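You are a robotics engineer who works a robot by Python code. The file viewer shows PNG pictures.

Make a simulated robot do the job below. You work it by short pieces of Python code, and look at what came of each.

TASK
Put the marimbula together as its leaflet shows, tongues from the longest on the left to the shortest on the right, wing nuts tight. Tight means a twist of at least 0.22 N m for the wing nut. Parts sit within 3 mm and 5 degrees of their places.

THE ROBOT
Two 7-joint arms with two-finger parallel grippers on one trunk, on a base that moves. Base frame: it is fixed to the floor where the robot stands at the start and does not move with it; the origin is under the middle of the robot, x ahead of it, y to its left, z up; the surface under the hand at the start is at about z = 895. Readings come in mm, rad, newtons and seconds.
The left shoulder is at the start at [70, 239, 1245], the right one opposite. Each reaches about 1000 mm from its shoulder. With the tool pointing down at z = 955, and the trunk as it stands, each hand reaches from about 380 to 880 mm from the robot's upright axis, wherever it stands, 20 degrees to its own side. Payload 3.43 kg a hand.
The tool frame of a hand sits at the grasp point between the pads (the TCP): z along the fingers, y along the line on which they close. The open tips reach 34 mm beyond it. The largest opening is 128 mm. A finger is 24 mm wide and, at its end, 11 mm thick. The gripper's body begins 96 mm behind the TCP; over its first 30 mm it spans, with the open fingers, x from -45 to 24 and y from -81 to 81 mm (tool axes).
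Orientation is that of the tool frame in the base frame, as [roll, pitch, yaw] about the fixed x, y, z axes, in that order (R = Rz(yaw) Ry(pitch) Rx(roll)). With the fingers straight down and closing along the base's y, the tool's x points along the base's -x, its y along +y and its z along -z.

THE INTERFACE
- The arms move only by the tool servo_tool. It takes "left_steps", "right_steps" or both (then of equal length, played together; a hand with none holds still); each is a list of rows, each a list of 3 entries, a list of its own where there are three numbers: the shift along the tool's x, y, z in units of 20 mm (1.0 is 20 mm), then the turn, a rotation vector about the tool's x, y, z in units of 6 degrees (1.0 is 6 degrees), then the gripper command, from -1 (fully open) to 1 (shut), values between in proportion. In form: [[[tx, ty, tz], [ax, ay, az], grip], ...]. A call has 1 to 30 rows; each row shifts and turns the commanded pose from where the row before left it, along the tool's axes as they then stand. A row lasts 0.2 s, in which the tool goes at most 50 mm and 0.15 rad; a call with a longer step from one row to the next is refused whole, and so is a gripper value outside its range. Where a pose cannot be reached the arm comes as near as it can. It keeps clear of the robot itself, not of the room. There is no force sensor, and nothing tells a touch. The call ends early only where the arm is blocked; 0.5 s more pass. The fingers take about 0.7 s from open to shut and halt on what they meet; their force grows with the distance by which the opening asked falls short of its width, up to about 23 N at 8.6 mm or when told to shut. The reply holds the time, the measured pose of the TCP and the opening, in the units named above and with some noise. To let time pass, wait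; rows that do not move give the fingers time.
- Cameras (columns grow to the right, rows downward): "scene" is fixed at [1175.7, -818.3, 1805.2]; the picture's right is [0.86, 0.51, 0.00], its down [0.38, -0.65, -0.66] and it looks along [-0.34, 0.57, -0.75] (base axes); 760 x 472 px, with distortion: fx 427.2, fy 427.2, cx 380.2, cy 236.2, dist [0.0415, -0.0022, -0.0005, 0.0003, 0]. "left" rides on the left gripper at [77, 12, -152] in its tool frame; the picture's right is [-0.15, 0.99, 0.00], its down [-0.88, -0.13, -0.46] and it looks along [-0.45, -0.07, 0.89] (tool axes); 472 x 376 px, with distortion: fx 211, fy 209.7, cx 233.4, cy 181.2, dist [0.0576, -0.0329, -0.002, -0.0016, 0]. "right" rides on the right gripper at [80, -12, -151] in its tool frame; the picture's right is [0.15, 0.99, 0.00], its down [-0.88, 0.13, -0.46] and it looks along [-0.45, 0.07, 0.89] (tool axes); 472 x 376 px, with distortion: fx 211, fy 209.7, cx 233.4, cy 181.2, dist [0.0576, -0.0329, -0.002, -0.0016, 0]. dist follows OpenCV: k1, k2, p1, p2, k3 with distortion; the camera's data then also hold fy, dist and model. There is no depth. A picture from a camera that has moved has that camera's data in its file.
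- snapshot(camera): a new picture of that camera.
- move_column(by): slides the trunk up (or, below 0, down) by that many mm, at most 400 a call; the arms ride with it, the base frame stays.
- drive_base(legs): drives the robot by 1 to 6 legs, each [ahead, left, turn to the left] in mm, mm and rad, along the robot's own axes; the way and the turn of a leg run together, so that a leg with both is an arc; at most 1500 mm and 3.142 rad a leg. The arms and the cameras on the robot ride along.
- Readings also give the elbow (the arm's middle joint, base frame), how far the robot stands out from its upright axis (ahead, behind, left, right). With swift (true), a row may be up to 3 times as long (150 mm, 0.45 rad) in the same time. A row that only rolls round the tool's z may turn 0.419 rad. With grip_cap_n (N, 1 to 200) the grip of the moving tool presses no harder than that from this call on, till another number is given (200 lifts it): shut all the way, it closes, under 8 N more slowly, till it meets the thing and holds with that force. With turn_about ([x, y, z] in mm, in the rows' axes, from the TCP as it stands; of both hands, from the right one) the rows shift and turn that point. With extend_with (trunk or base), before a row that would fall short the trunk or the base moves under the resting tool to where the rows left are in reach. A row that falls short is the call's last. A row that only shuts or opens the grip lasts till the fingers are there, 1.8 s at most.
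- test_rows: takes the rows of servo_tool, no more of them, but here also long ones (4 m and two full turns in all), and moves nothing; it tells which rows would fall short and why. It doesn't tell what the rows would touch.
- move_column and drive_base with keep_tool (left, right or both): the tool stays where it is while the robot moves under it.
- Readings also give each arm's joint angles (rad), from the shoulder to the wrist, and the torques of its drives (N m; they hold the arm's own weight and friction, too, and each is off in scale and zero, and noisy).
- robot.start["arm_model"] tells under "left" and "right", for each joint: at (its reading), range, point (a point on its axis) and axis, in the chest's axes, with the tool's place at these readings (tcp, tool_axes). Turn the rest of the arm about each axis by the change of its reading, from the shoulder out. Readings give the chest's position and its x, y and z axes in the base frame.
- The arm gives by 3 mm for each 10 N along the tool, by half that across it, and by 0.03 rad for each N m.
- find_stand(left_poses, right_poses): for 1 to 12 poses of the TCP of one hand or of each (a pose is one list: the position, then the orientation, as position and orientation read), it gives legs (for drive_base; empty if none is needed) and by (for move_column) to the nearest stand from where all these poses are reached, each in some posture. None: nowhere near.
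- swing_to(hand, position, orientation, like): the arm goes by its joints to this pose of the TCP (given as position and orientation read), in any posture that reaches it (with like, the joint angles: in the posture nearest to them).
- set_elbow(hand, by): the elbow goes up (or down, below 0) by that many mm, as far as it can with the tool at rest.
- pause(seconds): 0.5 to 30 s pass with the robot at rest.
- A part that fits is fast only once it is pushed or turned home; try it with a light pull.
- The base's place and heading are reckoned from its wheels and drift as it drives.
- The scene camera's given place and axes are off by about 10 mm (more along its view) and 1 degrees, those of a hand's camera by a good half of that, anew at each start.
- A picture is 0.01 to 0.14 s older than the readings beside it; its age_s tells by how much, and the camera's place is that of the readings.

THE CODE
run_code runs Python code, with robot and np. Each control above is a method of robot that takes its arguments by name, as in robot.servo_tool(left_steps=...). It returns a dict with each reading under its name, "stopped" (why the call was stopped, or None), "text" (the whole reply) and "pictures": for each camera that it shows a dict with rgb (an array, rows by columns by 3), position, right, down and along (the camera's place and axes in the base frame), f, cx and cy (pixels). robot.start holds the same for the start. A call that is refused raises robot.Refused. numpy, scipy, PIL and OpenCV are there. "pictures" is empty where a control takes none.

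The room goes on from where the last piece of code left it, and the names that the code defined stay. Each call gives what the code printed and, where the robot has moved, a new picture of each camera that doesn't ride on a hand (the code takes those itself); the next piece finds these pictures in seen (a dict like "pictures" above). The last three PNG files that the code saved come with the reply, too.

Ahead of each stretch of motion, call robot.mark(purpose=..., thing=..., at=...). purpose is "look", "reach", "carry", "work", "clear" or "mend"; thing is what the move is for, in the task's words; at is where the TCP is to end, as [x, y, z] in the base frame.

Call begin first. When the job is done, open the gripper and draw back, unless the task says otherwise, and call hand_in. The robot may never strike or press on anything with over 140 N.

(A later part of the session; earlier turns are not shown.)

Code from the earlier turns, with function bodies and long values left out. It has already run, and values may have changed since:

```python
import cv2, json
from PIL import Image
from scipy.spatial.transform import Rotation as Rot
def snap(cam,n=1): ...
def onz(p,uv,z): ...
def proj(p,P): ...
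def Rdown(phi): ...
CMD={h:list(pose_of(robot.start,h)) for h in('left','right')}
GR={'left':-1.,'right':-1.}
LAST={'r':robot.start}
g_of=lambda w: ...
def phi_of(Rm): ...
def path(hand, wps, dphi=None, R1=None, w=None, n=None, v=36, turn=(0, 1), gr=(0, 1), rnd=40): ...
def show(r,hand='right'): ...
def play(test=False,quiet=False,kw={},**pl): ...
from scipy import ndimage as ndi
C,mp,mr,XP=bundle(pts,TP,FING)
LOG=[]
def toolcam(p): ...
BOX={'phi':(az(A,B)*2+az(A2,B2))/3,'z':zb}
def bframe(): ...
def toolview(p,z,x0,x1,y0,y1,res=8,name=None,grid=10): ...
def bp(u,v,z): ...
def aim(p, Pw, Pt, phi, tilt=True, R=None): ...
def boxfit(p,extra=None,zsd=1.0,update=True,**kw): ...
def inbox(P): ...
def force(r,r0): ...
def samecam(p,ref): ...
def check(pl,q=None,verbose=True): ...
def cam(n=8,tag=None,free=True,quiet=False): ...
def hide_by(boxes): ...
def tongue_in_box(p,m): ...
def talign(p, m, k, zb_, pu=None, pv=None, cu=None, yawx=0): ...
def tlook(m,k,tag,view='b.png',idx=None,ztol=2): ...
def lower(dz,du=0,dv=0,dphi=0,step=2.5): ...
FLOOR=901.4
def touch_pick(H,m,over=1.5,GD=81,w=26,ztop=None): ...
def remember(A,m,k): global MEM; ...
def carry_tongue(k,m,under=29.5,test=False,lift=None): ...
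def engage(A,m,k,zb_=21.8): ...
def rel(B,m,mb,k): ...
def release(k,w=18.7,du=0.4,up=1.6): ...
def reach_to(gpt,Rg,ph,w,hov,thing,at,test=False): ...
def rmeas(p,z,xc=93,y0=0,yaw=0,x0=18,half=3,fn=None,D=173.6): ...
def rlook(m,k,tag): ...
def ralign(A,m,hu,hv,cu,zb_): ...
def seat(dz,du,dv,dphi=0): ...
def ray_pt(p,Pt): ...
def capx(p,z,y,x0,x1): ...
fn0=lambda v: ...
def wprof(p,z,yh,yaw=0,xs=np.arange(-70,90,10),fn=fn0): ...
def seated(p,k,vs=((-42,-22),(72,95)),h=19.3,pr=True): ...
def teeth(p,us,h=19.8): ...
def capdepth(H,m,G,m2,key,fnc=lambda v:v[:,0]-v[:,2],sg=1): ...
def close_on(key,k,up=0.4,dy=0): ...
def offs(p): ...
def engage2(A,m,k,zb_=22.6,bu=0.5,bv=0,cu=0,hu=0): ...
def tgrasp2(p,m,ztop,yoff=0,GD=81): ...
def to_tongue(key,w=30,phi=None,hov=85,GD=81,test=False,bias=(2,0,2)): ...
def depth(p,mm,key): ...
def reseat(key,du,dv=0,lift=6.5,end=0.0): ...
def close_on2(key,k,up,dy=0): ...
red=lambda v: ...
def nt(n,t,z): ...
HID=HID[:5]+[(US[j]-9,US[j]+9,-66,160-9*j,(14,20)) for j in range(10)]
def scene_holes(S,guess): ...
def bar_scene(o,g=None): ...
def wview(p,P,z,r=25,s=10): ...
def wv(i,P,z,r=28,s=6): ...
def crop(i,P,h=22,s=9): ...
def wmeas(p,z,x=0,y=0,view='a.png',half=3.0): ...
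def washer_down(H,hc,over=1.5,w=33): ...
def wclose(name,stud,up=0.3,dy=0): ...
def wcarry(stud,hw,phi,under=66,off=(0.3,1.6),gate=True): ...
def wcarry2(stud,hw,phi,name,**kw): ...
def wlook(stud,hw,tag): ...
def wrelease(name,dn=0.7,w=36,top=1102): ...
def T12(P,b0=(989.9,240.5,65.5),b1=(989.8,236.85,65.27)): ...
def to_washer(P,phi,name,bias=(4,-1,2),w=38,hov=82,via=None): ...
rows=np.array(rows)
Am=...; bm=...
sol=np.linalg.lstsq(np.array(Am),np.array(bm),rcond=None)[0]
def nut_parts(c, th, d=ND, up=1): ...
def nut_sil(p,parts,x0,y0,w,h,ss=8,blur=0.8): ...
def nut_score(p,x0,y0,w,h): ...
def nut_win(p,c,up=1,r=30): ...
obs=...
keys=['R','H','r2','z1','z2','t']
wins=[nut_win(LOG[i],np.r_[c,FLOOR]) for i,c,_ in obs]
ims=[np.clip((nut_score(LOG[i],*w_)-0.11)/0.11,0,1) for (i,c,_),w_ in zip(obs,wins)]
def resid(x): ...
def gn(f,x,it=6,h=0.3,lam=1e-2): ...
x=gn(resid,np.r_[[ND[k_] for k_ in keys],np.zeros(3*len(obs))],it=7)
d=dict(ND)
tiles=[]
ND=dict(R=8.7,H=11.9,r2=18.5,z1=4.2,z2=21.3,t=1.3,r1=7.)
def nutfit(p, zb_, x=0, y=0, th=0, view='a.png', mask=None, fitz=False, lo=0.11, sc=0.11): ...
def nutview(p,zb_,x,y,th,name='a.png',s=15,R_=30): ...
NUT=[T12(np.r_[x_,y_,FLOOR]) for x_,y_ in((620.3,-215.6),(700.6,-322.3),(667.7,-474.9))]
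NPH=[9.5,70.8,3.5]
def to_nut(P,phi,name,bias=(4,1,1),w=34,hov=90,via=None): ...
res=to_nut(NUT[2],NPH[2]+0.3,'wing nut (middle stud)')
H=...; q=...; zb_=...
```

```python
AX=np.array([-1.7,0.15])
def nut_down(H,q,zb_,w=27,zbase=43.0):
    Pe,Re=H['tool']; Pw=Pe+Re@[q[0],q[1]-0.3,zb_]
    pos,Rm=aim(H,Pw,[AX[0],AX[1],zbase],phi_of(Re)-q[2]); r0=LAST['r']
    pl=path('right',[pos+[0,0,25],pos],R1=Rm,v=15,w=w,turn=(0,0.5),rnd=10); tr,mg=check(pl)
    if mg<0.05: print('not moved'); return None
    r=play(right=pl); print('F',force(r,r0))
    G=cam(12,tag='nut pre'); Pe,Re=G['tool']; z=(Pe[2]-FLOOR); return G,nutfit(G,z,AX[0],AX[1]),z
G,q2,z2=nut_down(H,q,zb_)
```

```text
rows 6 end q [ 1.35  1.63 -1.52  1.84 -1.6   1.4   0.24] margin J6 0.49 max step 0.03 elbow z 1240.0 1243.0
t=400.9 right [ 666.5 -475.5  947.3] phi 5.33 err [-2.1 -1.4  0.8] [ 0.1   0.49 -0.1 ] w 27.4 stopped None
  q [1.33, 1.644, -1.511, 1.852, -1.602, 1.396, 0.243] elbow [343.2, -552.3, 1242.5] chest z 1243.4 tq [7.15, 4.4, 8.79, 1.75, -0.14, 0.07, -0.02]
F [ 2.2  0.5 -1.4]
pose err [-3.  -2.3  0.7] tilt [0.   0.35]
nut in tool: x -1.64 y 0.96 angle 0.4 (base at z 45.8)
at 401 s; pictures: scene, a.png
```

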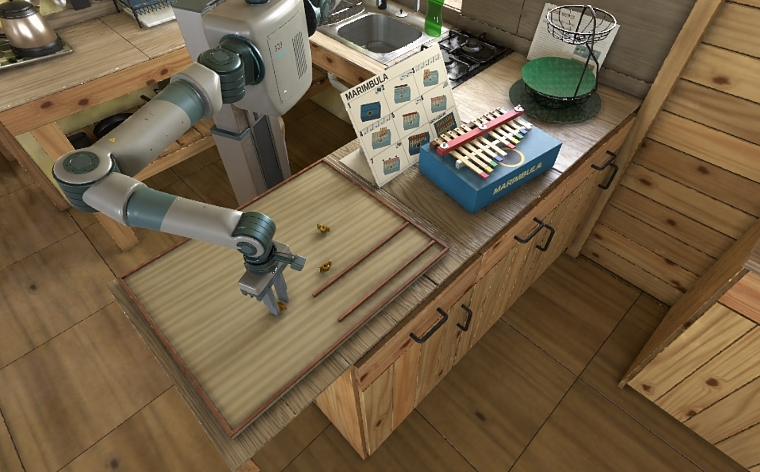

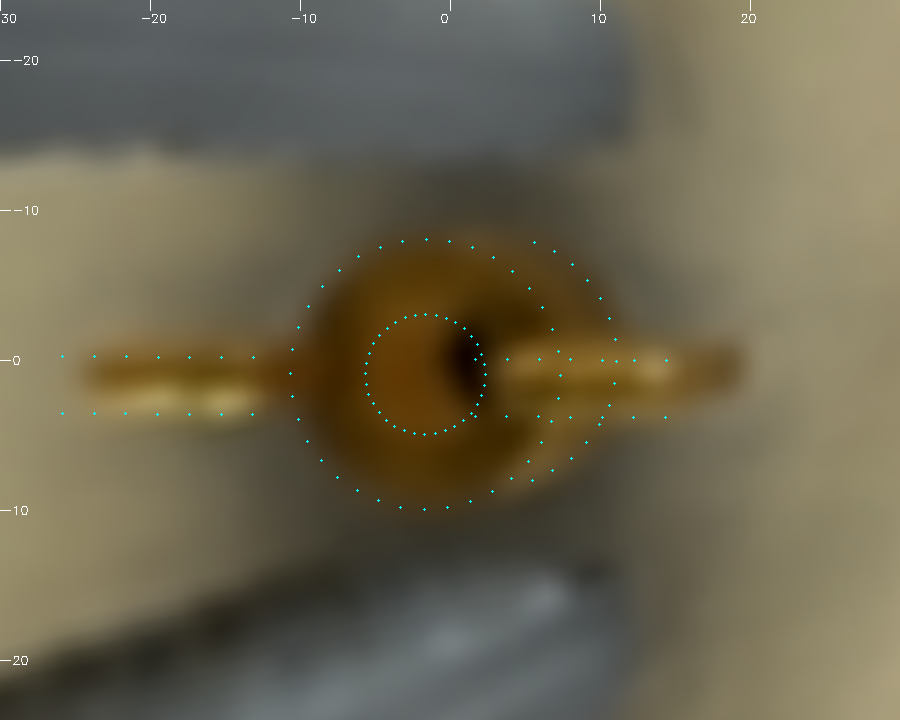

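```python
def nut_close(name,stud,dz,dx=0,dy=0):
    p0,R0_=CMD['right']; robot.mark(purpose='carry',thing=name,at=[float(x) for x in bp(stud,0,BOX['z']+97)])
    p1=p0-[0,0,dz]+dy*R0_[:,1]+dx*R0_[:,0]; r=play(right=([(p1,R0_)]*4,[GR['right']]*2+[1.,1.]))
    Gg=cam(16,tag='nut gripped'); z=Gg['tool'][0][2]-FLOOR; return Gg,nutfit(Gg,z,AX[0],AX[1]),z
Gg,qn,zn=nut_close('wing nut (middle stud)',0,2.5,dy=0.5)
```

```text
t=402.1 right [ 665.4 -475.1  943.5] phi 5.21 err [-3.3 -0.5 -0.5] [-0.22  0.17 -0.21] w 16.5 stopped None
  q [1.325, 1.644, -1.515, 1.857, -1.614, 1.386, 0.25] elbow [342.7, -554.6, 1243.7] chest z 1243.4 tq [6.9, 5.24, 9.03, 2.0, -0.14, 0.27, 0.02]
pose err [-3.9 -2.3 -1. ] tilt [-0.33  0.06]
nut in tool: x -1.44 y 0.33 angle 0.5 (base at z 41.6)
at 402 s; pictures: scene, a.png
```

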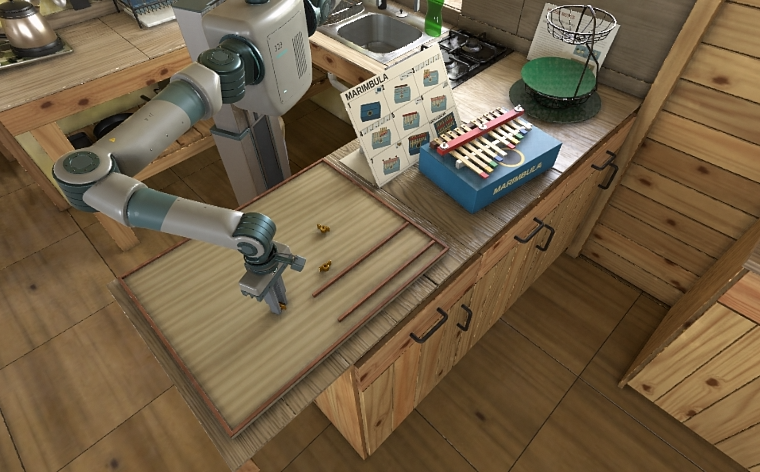

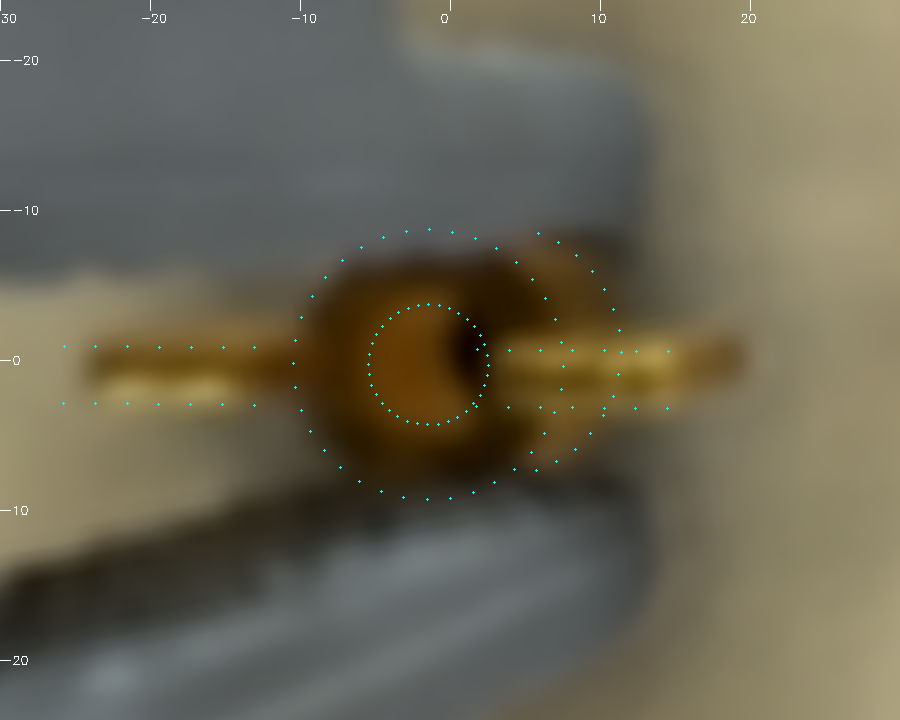

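```python
BOX.update(ring=np.array([989.7,236.8,983.8]),z=983.8,phi=65.33)
hn=np.array([-1.5,0.15,42.0])
def ncarry(stud,hn,phi,under=61,off=(0,0),gate=True):
    p0,R0_=CMD['right']; Rs=Rdown(phi); eu,ev=bframe()
    pos=bp(stud-off[0],-off[1],BOX['z']+under)-Rs@hn+[0,0,0.5]
    wps=[np.r_[p0[:2],1030]]+([bp(min(-330,stud-150),30,1108)] if gate else [])+[np.r_[pos[:2],1120],pos]
    pl=path('right',wps,dphi=phi-phi_of(R0_),turn=(0.06,0.88),rnd=55)
    n=len(pl[0]); fix=Rot.from_matrix(Rs@pl[0][-1][1].T).as_rotvec()
    pl=([(P,Rot.from_rotvec(fix*np.clip((i-3)/(n-8),0,1)).as_matrix()@R_) for i,(P,R_) in enumerate(pl[0])],pl[1])
    tr,mg=check(pl); return pl,mg
def nlook(stud,hn,tag,view='a.png',held=True):
    A=cam(16,tag=tag); tv=[[[x,y,z] for x in(-24,22) for y in(-12,12) for z in(18,43)]]
    boxfit(A,tv,zsd=2,hide=hide_by(HID)); Pe,Re=A['tool']; X=inbox(Pe+Re@hn)-[stud,0,0]; print('nut du,dv,base',X.round(2),'w',A['w'],'tq7',A['r']['right_joint torques'][6])
    if view:
        zt=hn[2]-12; im=np.ascontiguousarray(toolview(A,zt,-32,32,-24,24,15)); T=toolcam(A)
        th=np.radians(np.arange(0,360,15)); Q=np.array([bp(stud+3.2*np.cos(a),3.2*np.sin(a),BOX['z']+55) for a in th]+[bp(stud+12*np.cos(a),12*np.sin(a),BOX['z']+39.5) for a in th]); q=onz(T,proj(A,Q),zt)
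        for x,y,_ in q: cv2.circle(im,(int((x+32)*15),int((y+24)*15)),1,(0,255,255),-1)
        cv2.circle(im,(int((hn[0]+32)*15),int((hn[1]+24)*15)),60,(255,0,255),1); cv2.circle(im,(int((hn[0]+32)*15),int((hn[1]+24)*15)),135,(255,0,255),1)
        Image.fromarray(im).save(view)
    return A,X
pl,mg=ncarry(0,hn,155.6,under=61,off=(-2.1,2.6))
if mg>0.08:
    r=play(right=pl); A,X=nlook(0,hn,'nut M over')
    S2=samecam(snap('scene',10),C['S']); Image.fromarray(np.clip(S2['rgb'][90:140,455:520],0,255).astype('uint8')).resize((1040,800),Image.BICUBIC).save('b.png')
```

```text
rows 27 end q [ 1.63 -0.13 -1.41  0.83 -1.63  1.73 -1.63] margin J6 0.19 max step 0.19 elbow z 1240.0 1287.0
t=409.0 right [ 878.9  286.9 1088.3] phi 155.33 err [ 1.2 -3.5  1. ] [ 0.05  0.04 -0.27] w 16.5 stopped None
  q [1.655, -0.099, -1.459, 0.876, -1.573, 1.698, -1.607] elbow [693.9, -2.0, 1282.5] chest z 1244.1 tq [31.75, -0.52, 7.26, 1.2, -0.04, 0.29, -0.01]
pose err [ 0.7 -4.2  0.6] tilt [0.12 0.03]
box [989.4  236.87 983.6   65.3 ] {'back': (57, -0.01, 0.12), 'left': (27, 0.01, 0.12), 'right': (27, -0.01, 0.09)}
nut du,dv,base [-1.42  0.02 62.25] w 16.5 tq7 -0.01
at 409 s; pictures: scene, a.png, b.png
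```

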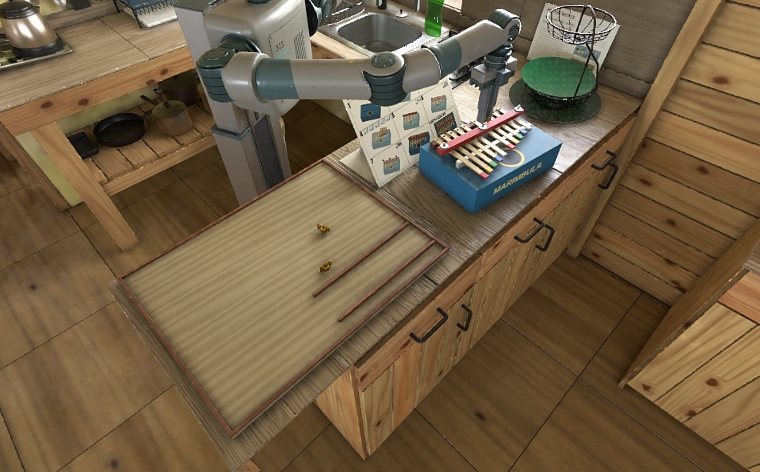

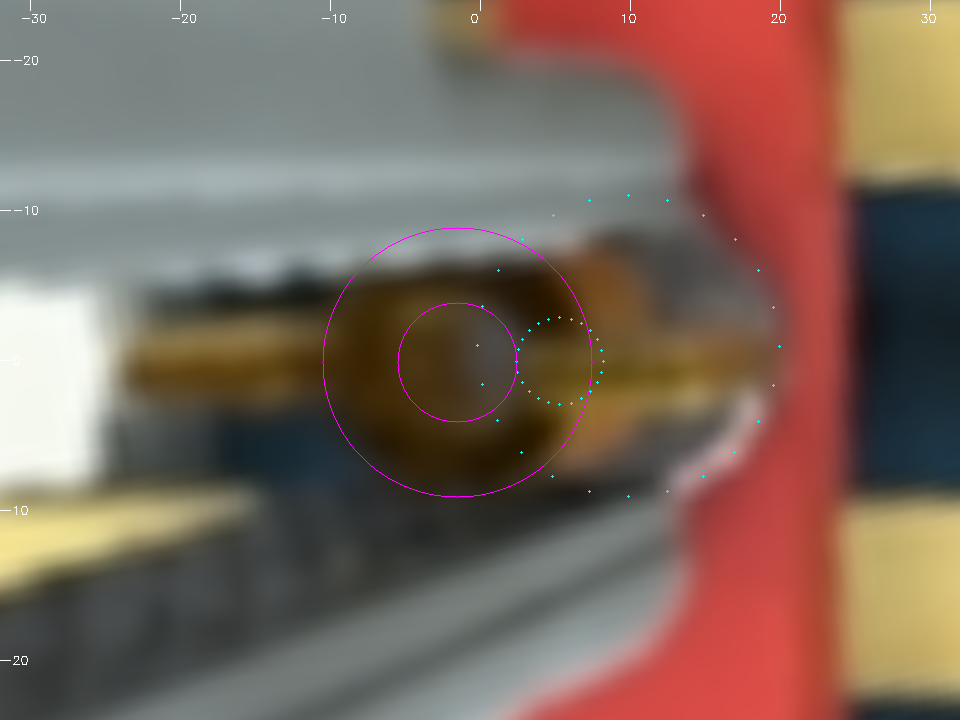

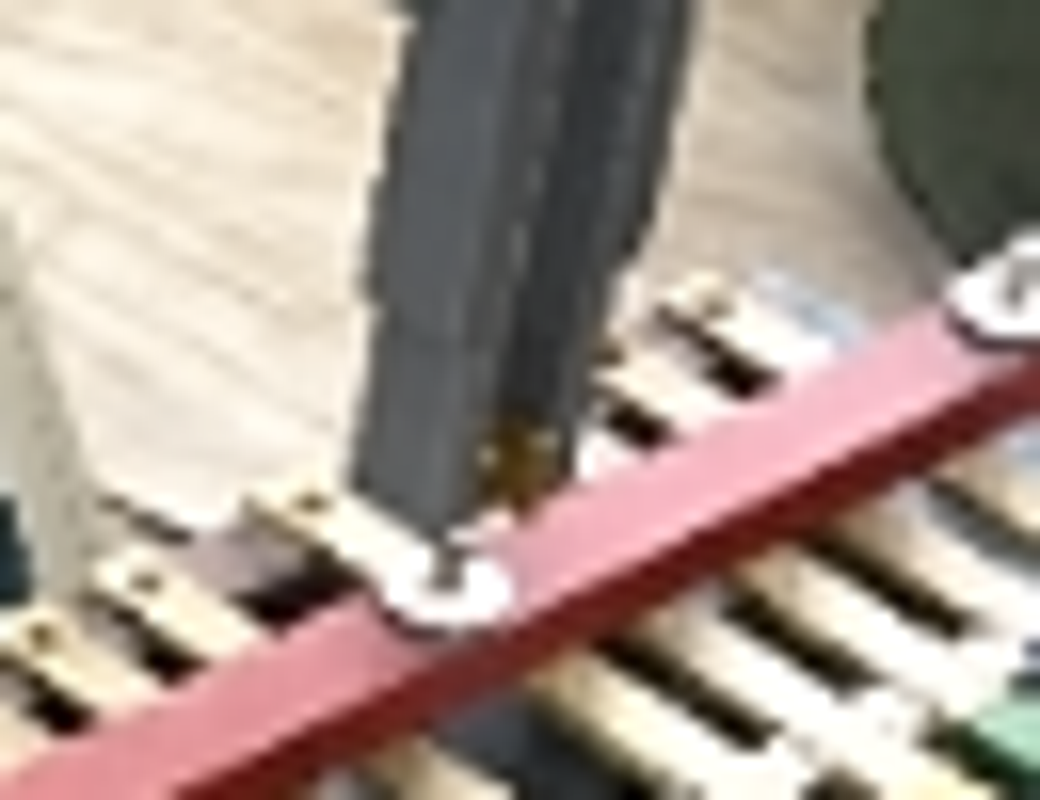

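```python
import inspect
print({k:v for k,v in LAST['r'].items() if k not in('pictures','text')})
print(LAST['r']['text'])
A,X=nlook(0,hn,'nut2 hover again')
```

```text
{'stopped': None, 'time_s': 409.0, 'left_position': [427.6, 574.1, 1223.8], 'left_orientation': [3.142, 0.001, -1.443], 'left_grip_width': 127.9, 'left_joint angles': [2.972, 1.485, -2.234, 2.34, -0.955, 2.007, -0.611], 'left_joint torques': [4.31, -16.68, 4.96, -4.0, 0.09, 0.05, -0.1], 'left_elbow': [206.9, 774.2, 1304.5], 'right_position': [878.9, 286.9, 1088.3], 'right_orientation': [3.141, -0.001, 2.711], 'right_grip_width': 16.5, 'right_joint angles': [1.655, -0.099, -1.459, 0.876, -1.573, 1.698, -1.607], 'right_joint torques': [31.75, -0.52, 7.26, 1.2, -0.04, 0.29, -0.01], 'right_elbow': [693.9, -2.0, 1282.5], "right joints allow a turn about the tool's z of": [4.538, -1.222], 'trunk travel left (down, up)': [-726.0, 214.0], 'robot x, y, heading': [188.0, 101.8, 0.12], 'stands out': [763.0, 299.0, 743.0, 302.0], 'chest position': [192.1, 105.7, 1244.1], 'chest axes': [[0.9923, 0.1235, -0.0035], [-0.1235, 0.9923, -0.0023], [0.0032, 0.0027, 1.0]]}
time_s: 409.0
left_position: [427.6, 574.1, 1223.8]
left_orientation: [3.142, 0.001, -1.443]
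left_grip_width: 127.9
left_joint angles: [2.972, 1.485, -2.234, 2.34, -0.955, 2.007, -0.611]
left_joint torques: [4.31, -16.68, 4.96, -4.0, 0.09, 0.05, -0.1]
left_elbow: [206.9, 774.2, 1304.5]
right_position: [878.9, 286.9, 1088.3]
right_orientation: [3.141, -0.001, 2.711]
right_grip_width: 16.5
right_joint angles: [1.655, -0.099, -1.459, 0.876, -1.573, 1.698, -1.607]
right_joint torques: [31.75, -0.52, 7.26, 1.2, -0.04, 0.29, -0.01]
right_elbow: [693.9, -2.0, 1282.5]
right joints allow a turn about the tool's z of: [4.538, -1.222]
trunk travel left (down, up): [-726.0, 214.0]
robot x, y, heading: [188.0, 101.8, 0.12]
stands out: [763.0, 299.0, 743.0, 302.0]
chest position: [192.1, 105.7, 1244.1]
chest axes: [[0.9923, 0.1235, -0.0035], [-0.1235, 0.9923, -0.0023], [0.0032, 0.0027, 1.0]]
pose err [ 0.7 -4.2  0.6] tilt [0.12 0.03]
box [989.4  236.87 983.59  65.29] {'back': (57, -0.0, 0.13), 'left': (27, 0.01, 0.1), 'right': (27, 0.01, 0.1)}
nut du,dv,base [-1.41  0.02 62.26] w 16.5 tq7 -0.01
at 409 s; pictures: a.png
```

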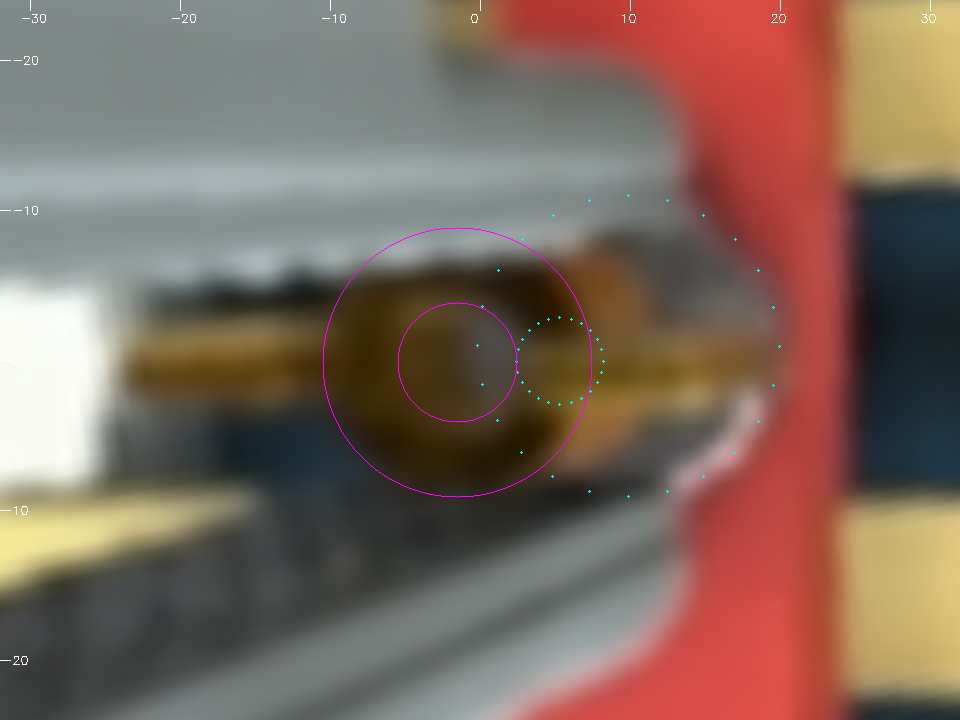

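```python
robot.mark(purpose='carry',thing='wing nut (middle stud)',at=[float(x) for x in CMD['right'][0]-[0,0,9]])
r=lower(5.8,du=1.3,step=2.0)
A,X=nlook(0,hn,'nut2 at tip')
```

```text
t=410.0 right [ 879.4  288.6 1082.1] phi 155.33 err [ 1.1 -2.9  0.6] [ 0.01 -0.07 -0.27] w 16.5 stopped None
  q [1.648, -0.105, -1.464, 0.869, -1.578, 1.689, -1.611] elbow [696.7, 4.5, 1280.9] chest z 1244.1 tq [31.29, -0.85, 6.91, 1.86, -0.21, 0.09, 0.06]
F [ 0.2 -0.5  0.8]
pose err [ 0.4 -3.1  0.3] tilt [ 0.08 -0.03]
box [989.53 236.55 983.83  65.27] {'back': (57, -0.01, 0.09), 'left': (26, 0.02, 0.2), 'right': (26, 0.02, 0.11)}
nut du,dv,base [ 1.01 -0.93 55.94] w 16.5 tq7 0.06
at 410 s; pictures: scene, a.png
```

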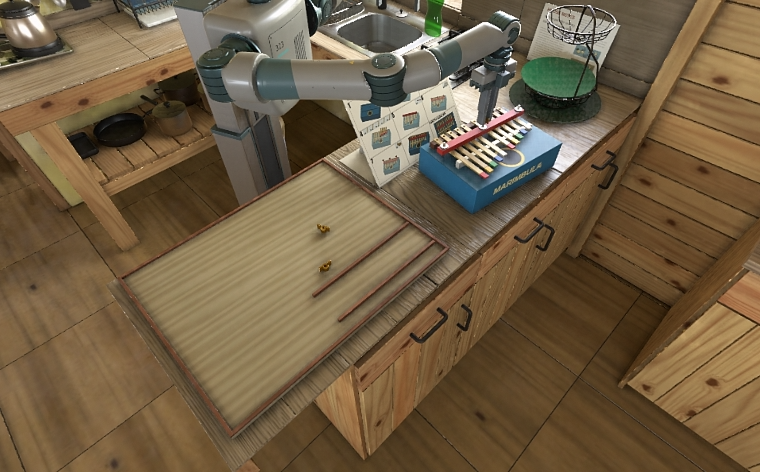

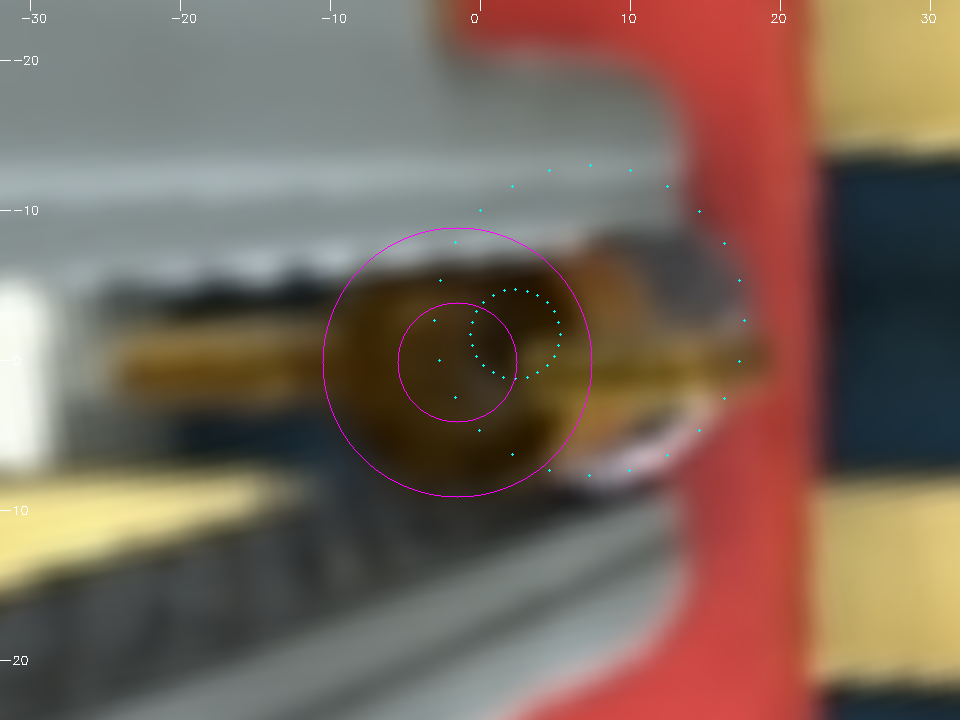

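```python
r_free=LAST['r']
r=seat(3.2,-0.7,0.7)
A,X=nlook(0,hn,'nut2 on tip')
```

```text
t=411.6 right [ 881.1  286.5 1078.7] phi 155.33 err [ 2.5 -4.1  0.4] [ 0.05  0.04 -0.27] w 16.5 stopped None
  q [1.642, -0.099, -1.466, 0.876, -1.58, 1.686, -1.609] elbow [696.7, -0.7, 1278.1] chest z 1244.1 tq [30.72, -0.86, 6.94, 1.77, -0.06, 0.19, 0.0]
F [0.3 0.1 0.7]
pose err [ 1.6 -4.   0.9] tilt [0.12 0.09]
box [990.17 236.48 984.21  65.27] {'back': (57, -0.01, 0.1), 'left': (26, -0.01, 0.15), 'right': (25, 0.02, 0.14)}
nut du,dv,base [-0.24  0.52 52.96] w 16.5 tq7 0.0
at 412 s; pictures: scene, a.png
```

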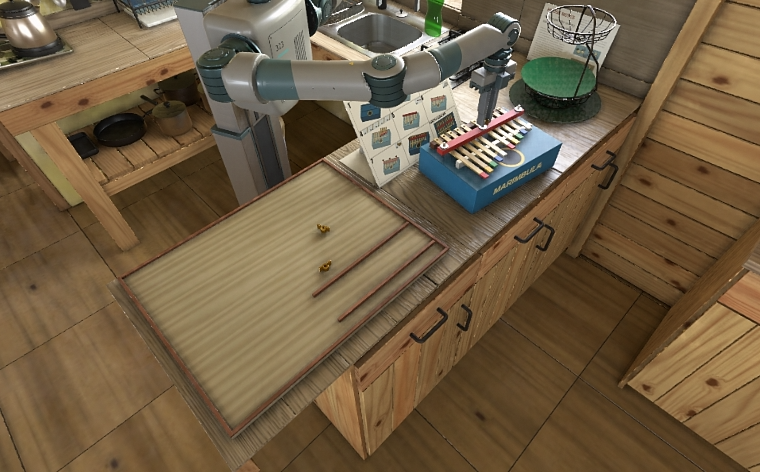

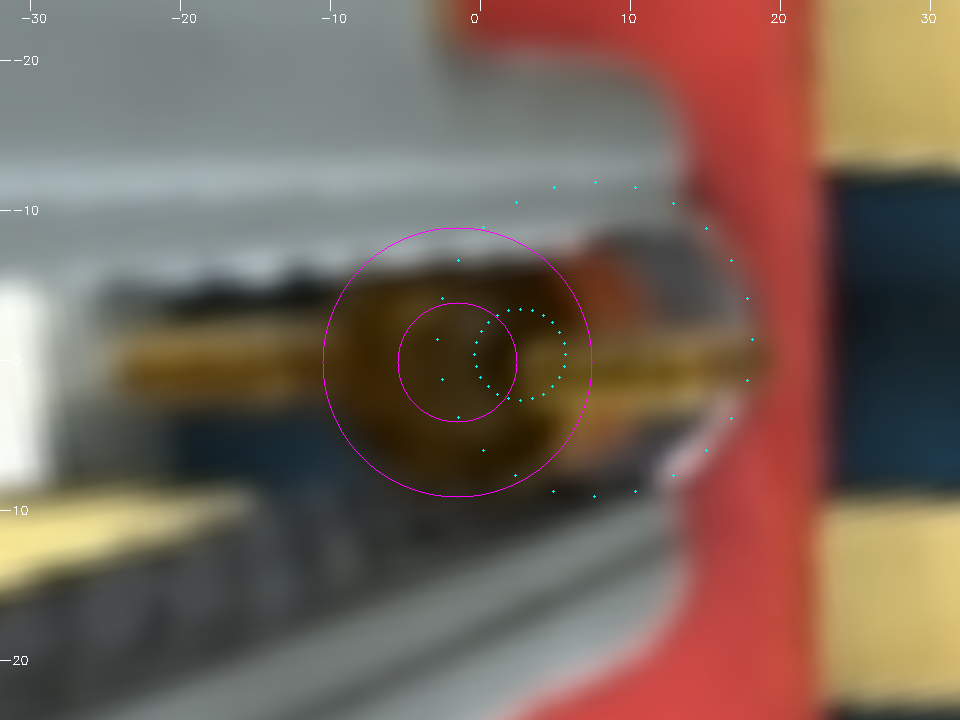

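```python
r=lower(3.0,step=1.5); print('F total',force(r,r_free))
A,X=nlook(0,hn,'nut2 on tip 2')
```

```text
t=412.4 right [ 880.1  287.7 1075.9] phi 155.33 err [ 1.5 -2.9  0.6] [ 0.01 -0.07 -0.27] w 16.5 stopped None
  q [1.639, -0.101, -1.468, 0.878, -1.581, 1.682, -1.606] elbow [697.3, 1.8, 1277.7] chest z 1244.1 tq [30.45, -1.4, 6.42, 2.18, 0.22, 0.2, 0.06]
F [ 1.1 -0.2  0.5]
F total [ 1.4 -0.   1.1]
pose err [ 0.9 -3.1  0.2] tilt [ 0.06 -0.03]
box [989.8  236.65 983.51  65.25] {'back': (57, 0.01, 0.12), 'left': (25, 0.02, 0.13), 'right': (25, 0.01, 0.11)}
nut du,dv,base [ 0.24  0.04 50.02] w 16.5 tq7 0.06
at 412 s; pictures: scene, a.png
```

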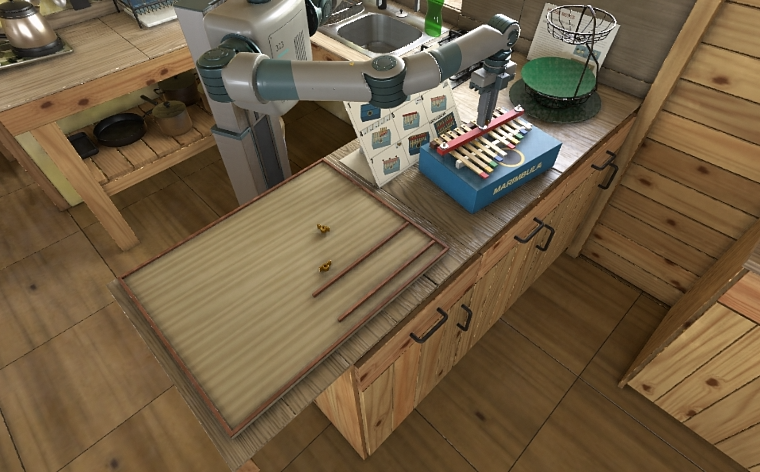

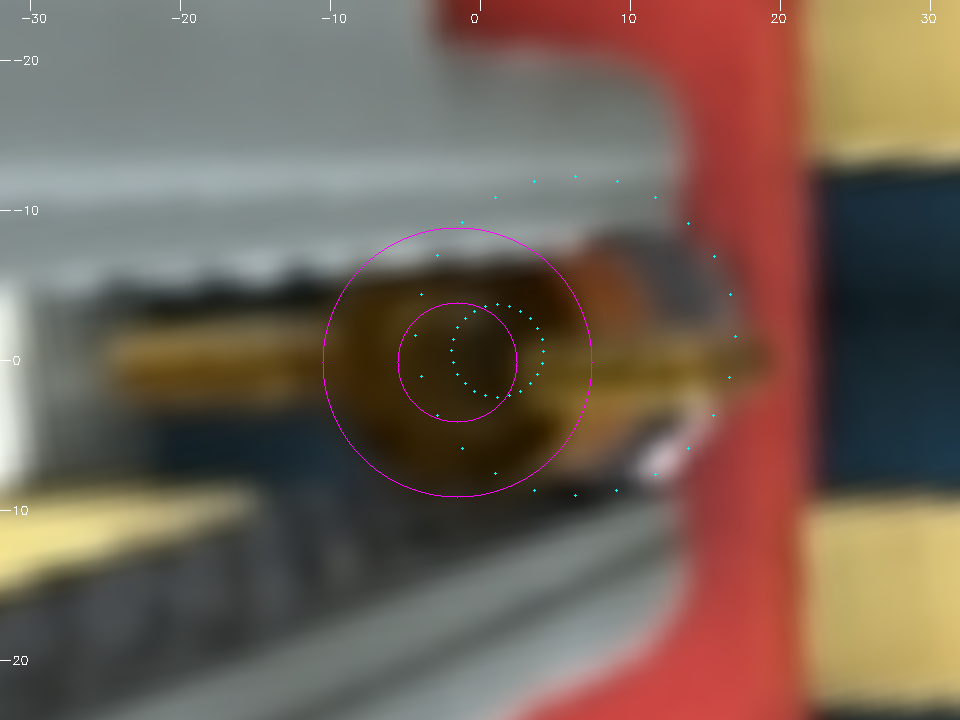

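```python
r=lower(3.5,step=1.5); print('F total',force(r,r_free))
A,X=nlook(0,hn,'nut2 on tip 3')
```

```text
t=413.2 right [ 880.   288.4 1071.6] phi 155.44 err [ 1.4 -2.2 -0.2] [-0.05 -0.04 -0.16] w 16.5 stopped None
  q [1.635, -0.101, -1.471, 0.878, -1.585, 1.679, -1.606] elbow [695.9, -2.3, 1275.8] chest z 1244.2 tq [29.64, -2.82, 7.43, 2.31, 0.5, 0.05, -0.09]
F [ 0.3 -2.2  0.7]
F total [ 1.7 -2.2  1.8]
pose err [ 1.2 -3.2  0.3] tilt [-0.06 -0.04]
box [989.65 236.52 983.34  65.31] {'back': (57, -0.01, 0.1), 'left': (25, -0.02, 0.1), 'right': (25, 0.02, 0.13)}
nut du,dv,base [ 0.45  0.5  46.8 ] w 16.5 tq7 -0.09
at 413 s; pictures: scene, a.png
```

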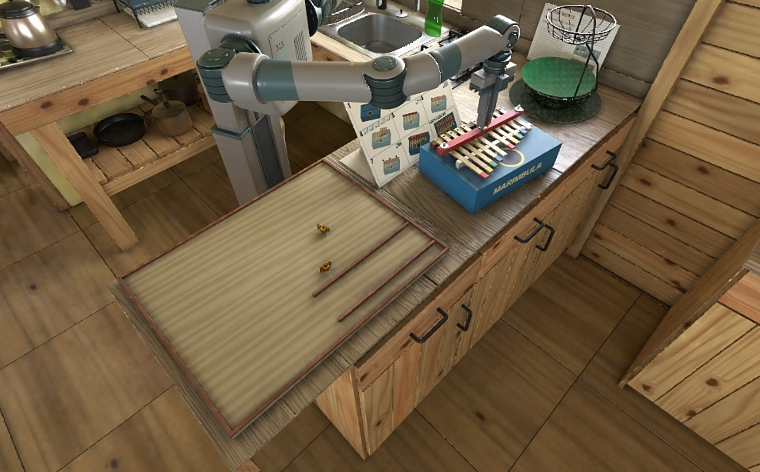

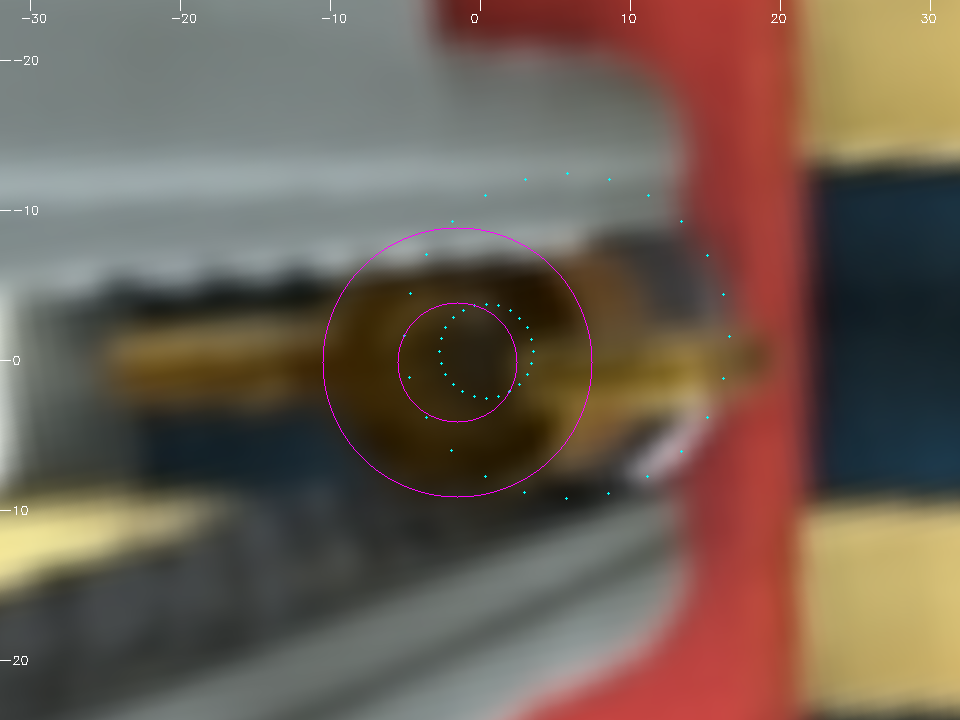

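```python
r=lower(3.0,step=1.5); print('F total',force(r,r_free))
A,X=nlook(0,hn,'nut2 on tip 4')
```

```text
t=413.7 right [ 880.   288.3 1071.6] phi 155.44 err [ 1.4 -2.3  2.8] [-0.05 -0.04 -0.16] w 16.5 stopped None
  q [1.635, -0.103, -1.471, 0.874, -1.585, 1.679, -1.607] elbow [697.9, 0.9, 1273.7] chest z 1244.2 tq [26.93, -2.96, 5.79, 2.07, 0.57, 0.11, -0.1]
F [-0.1  0.2  4.5]
F total [ 1.6 -2.   6.4]
pose err [ 1.2 -3.3  3.3] tilt [-0.06 -0.04]
box [989.67 236.41 983.34  65.31] {'back': (57, -0.01, 0.12), 'left': (25, -0.01, 0.1), 'right': (25, 0.02, 0.11)}
nut du,dv,base [ 0.48  0.49 46.8 ] w 16.5 tq7 -0.1
at 414 s; pictures: scene, a.png
```

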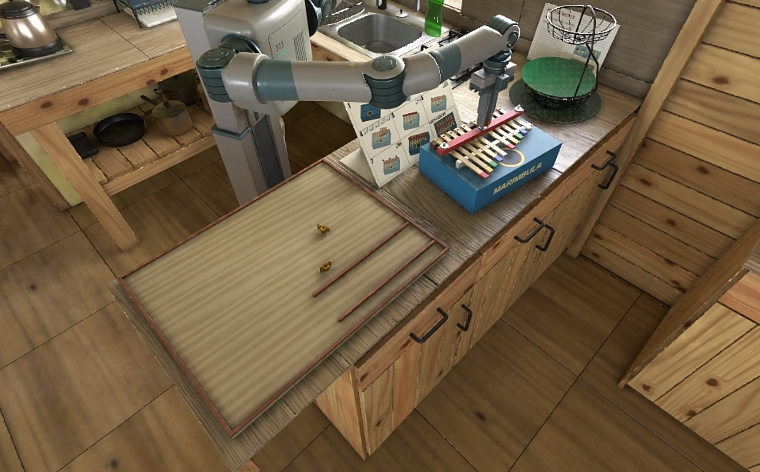

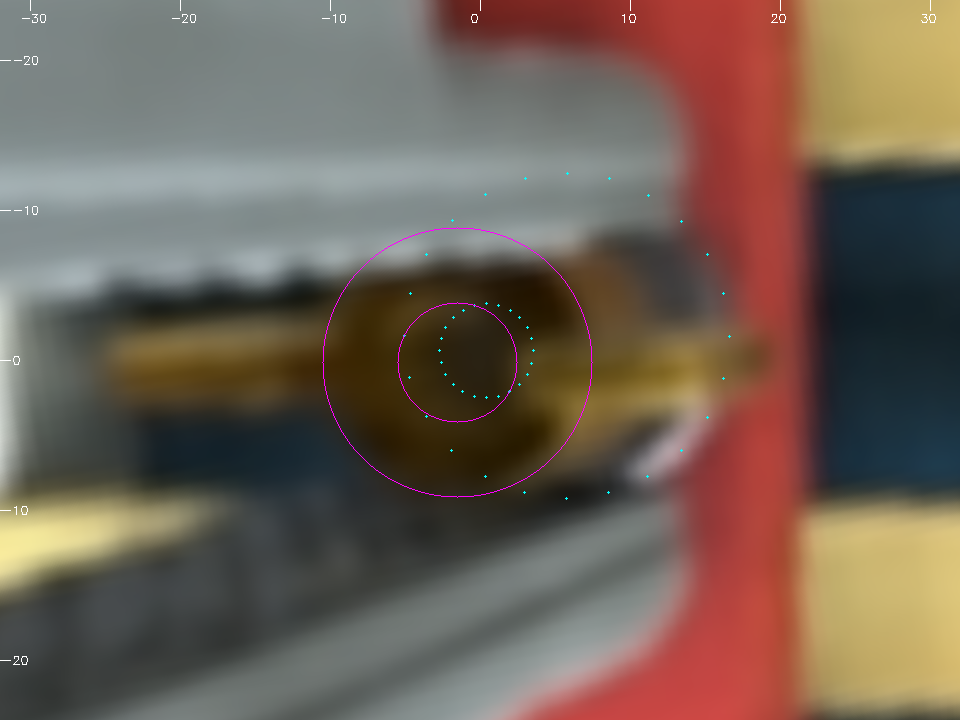

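```python
def roll_rows(deg,g,mx=23.5):
    # clockwise seen from above = positive about the tool's z; eased
    n=1
    while True:
        sp=np.minimum(1,np.minimum(np.arange(1,n+1),np.arange(n,0,-1))/2.); 
        if abs(deg)*sp.max()/sp.sum()<=mx: break
        n+=1
    return [[[0,0,0],[0,0,float(deg*s/sp.sum()/6)],float(g)] for s in sp]
def run_rows(rows,**kw):
    r=robot.servo_tool(right_steps=rows,**kw); LAST['r']=r
    P,Rm=CMD['right']
    for t,a,g in rows:
        P=P+Rm@np.array(t)*20; Rm=Rm@Rot.from_rotvec(np.radians(np.array(a)*6.)).as_matrix()
    CMD['right']=[P,Rm]; GR['right']=rows[-1][2]
    if r['stopped']: print('STOPPED',r['text'])
    show(r); return r
def tq7(n=1):
    return LAST['r']['right_joint torques'][6]
robot.mark(purpose='work',thing='wing nut (middle stud)',at=[float(x) for x in bp(0,0,BOX['z']+39.5+42)])
r_on=LAST['r']
r=run_rows(roll_rows(90,1.)); print('F total',force(r,r_free))
A,X=nlook(0,hn,'nut2 90')
```

```text
t=415.3 right [ 879.8  288.4 1071.1] phi 65.37 err [ 1.2 -2.2  2.3] [-0.13 -0.29 -0.23] w 16.5 stopped None
  q [1.637, -0.101, -1.477, 0.88, -1.583, 1.676, -0.035] elbow [695.1, -3.0, 1273.8] chest z 1244.1 tq [26.53, -1.79, 5.62, 2.93, 0.85, 0.56, 0.04]
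F total [4.4 0.6 6.1]
pose err [ 1.4 -2.9  2.4] tilt [-0.08 -0.28]
box [988.65 236.12 982.76  65.12] {'back': (38, 0.01, 0.1), 'front': (44, -0.03, 0.07), 'ri': (29, 0.06, 0.11), 'ro': (27, 0.05, 0.13)}
nut du,dv,base [-0.36  0.17 46.47] w 16.5 tq7 0.04
at 415 s; pictures: scene, a.png
```

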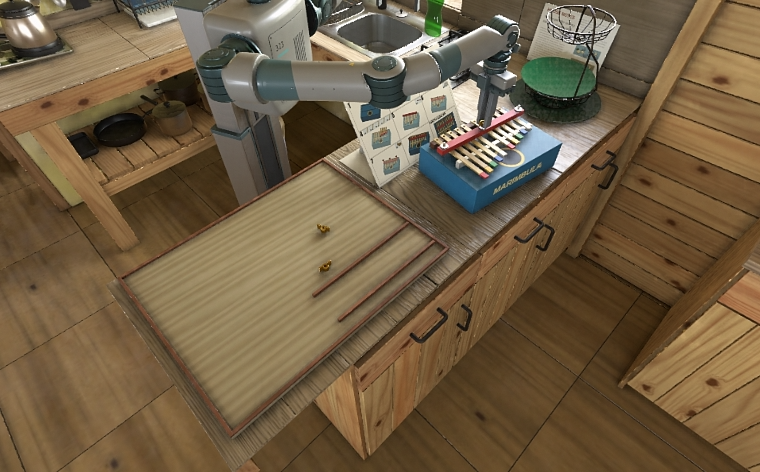

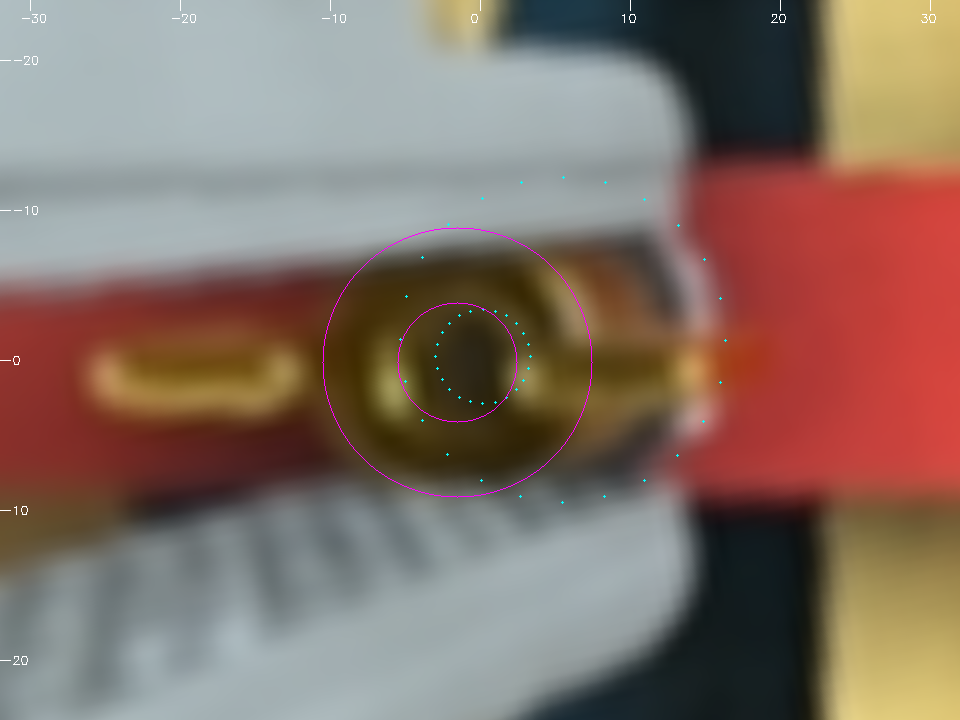

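```python
r=run_rows(roll_rows(160,1.)); print('F total',force(r,r_free))
A,X=nlook(0,hn,'nut2 250')
```

```text
t=417.4 right [ 881.5  288.  1071.1] phi -94.54 err [ 2.9 -2.6  2.3] [ 0.03 -0.32 -0.14] w 16.5 stopped None
  q [1.621, -0.101, -1.449, 0.883, -1.613, 1.688, 2.758] elbow [696.2, -2.0, 1270.5] chest z 1244.5 tq [27.12, -2.23, 6.31, 3.12, 0.82, 0.56, 0.09]
F total [4.8 0.  4.9]
pose err [ 1.4 -3.2  2.3] tilt [-0.02 -0.3 ]
box [989.59 238.91 983.06  65.07] {'back': (20, 0.27, 0.57), 'front': (35, 0.05, 0.11), 'ri': (36, 0.06, 0.13), 'ro': (31, -0.02, 0.18)}
nut du,dv,base [-0.77 -0.25 46.03] w 16.5 tq7 0.09
at 417 s; pictures: scene, a.png
```

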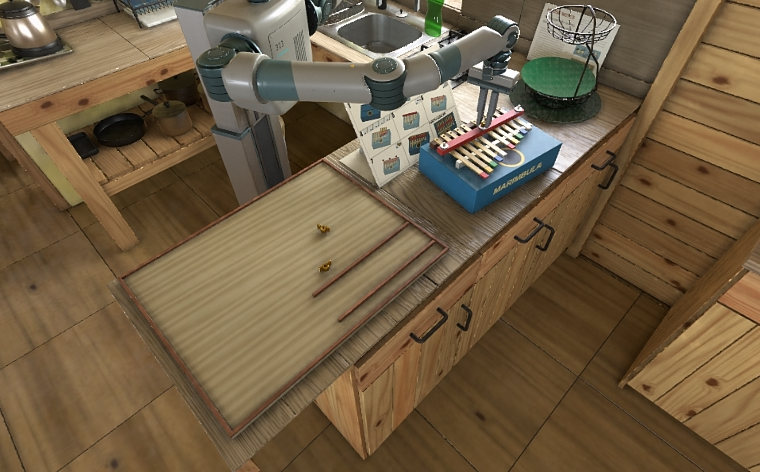

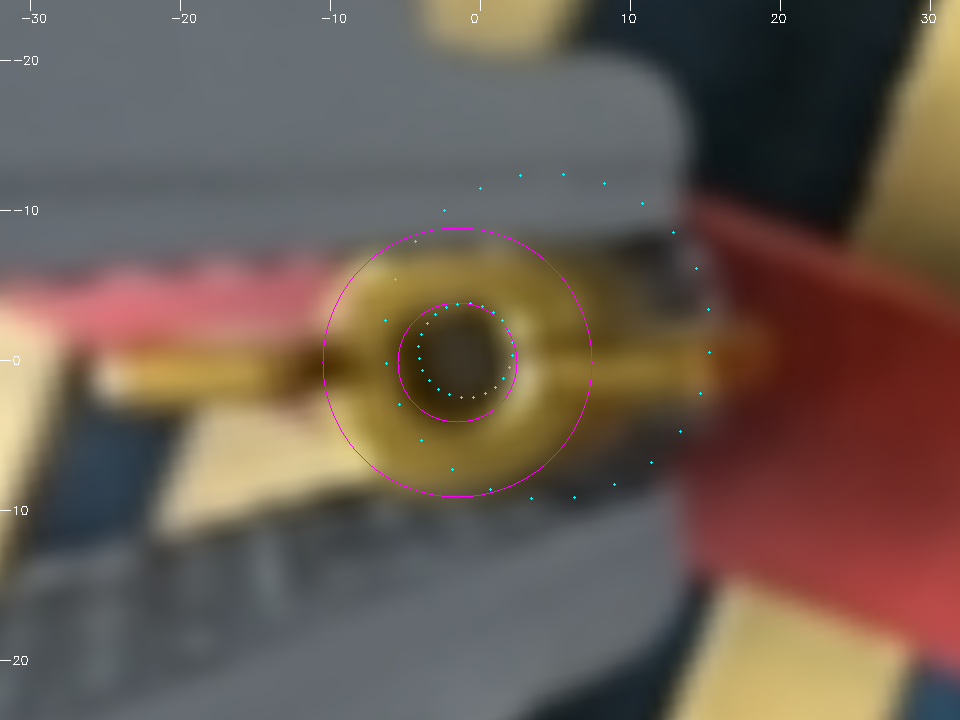

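```python
GO=g_of(47)
Z3=[0,0,0]
r=run_rows([[Z3,Z3,GO]]+roll_rows(-200,GO)); print('F total',force(r,r_free))
A,X=nlook(0,hn,'nut2 open 1',view='b.png')
Pe,Re=A['tool']; st=Re.T@(bp(0,0,BOX['z']+46)-Pe); print('stud in tool',st.round(2))
nutview(A,st[2],st[0],st[1],20,name='a.png')
```

```text
t=420.3 right [ 878.6  288.7 1067.6] phi 105.20 err [-0.  -1.9 -1.2] [-0.2  -0.15 -0.4 ] w 47.3 stopped None
  q [1.632, -0.103, -1.487, 0.878, -1.578, 1.667, -0.731] elbow [697.8, 0.9, 1270.9] chest z 1244.5 tq [30.82, 0.09, 7.04, 1.49, -0.01, 0.16, 0.05]
F total [-0.1  1.1  0.4]
pose err [-0.2 -2.5 -1.4] tilt [-0.13 -0.1 ]
box [988.44 235.7  982.97  65.27] {'back': (44, -0.01, 0.08), 'front': (21, 0.0, 0.09), 'left': (6, 0.04, 0.14), 'right': (22, -0.03, 0.1)}
nut du,dv,base [ 0.53 -0.66 42.44] w 47.3 tq7 0.05
stud in tool [-2.34  0.32 38.44]
at 420 s; pictures: scene, b.png, a.png
```

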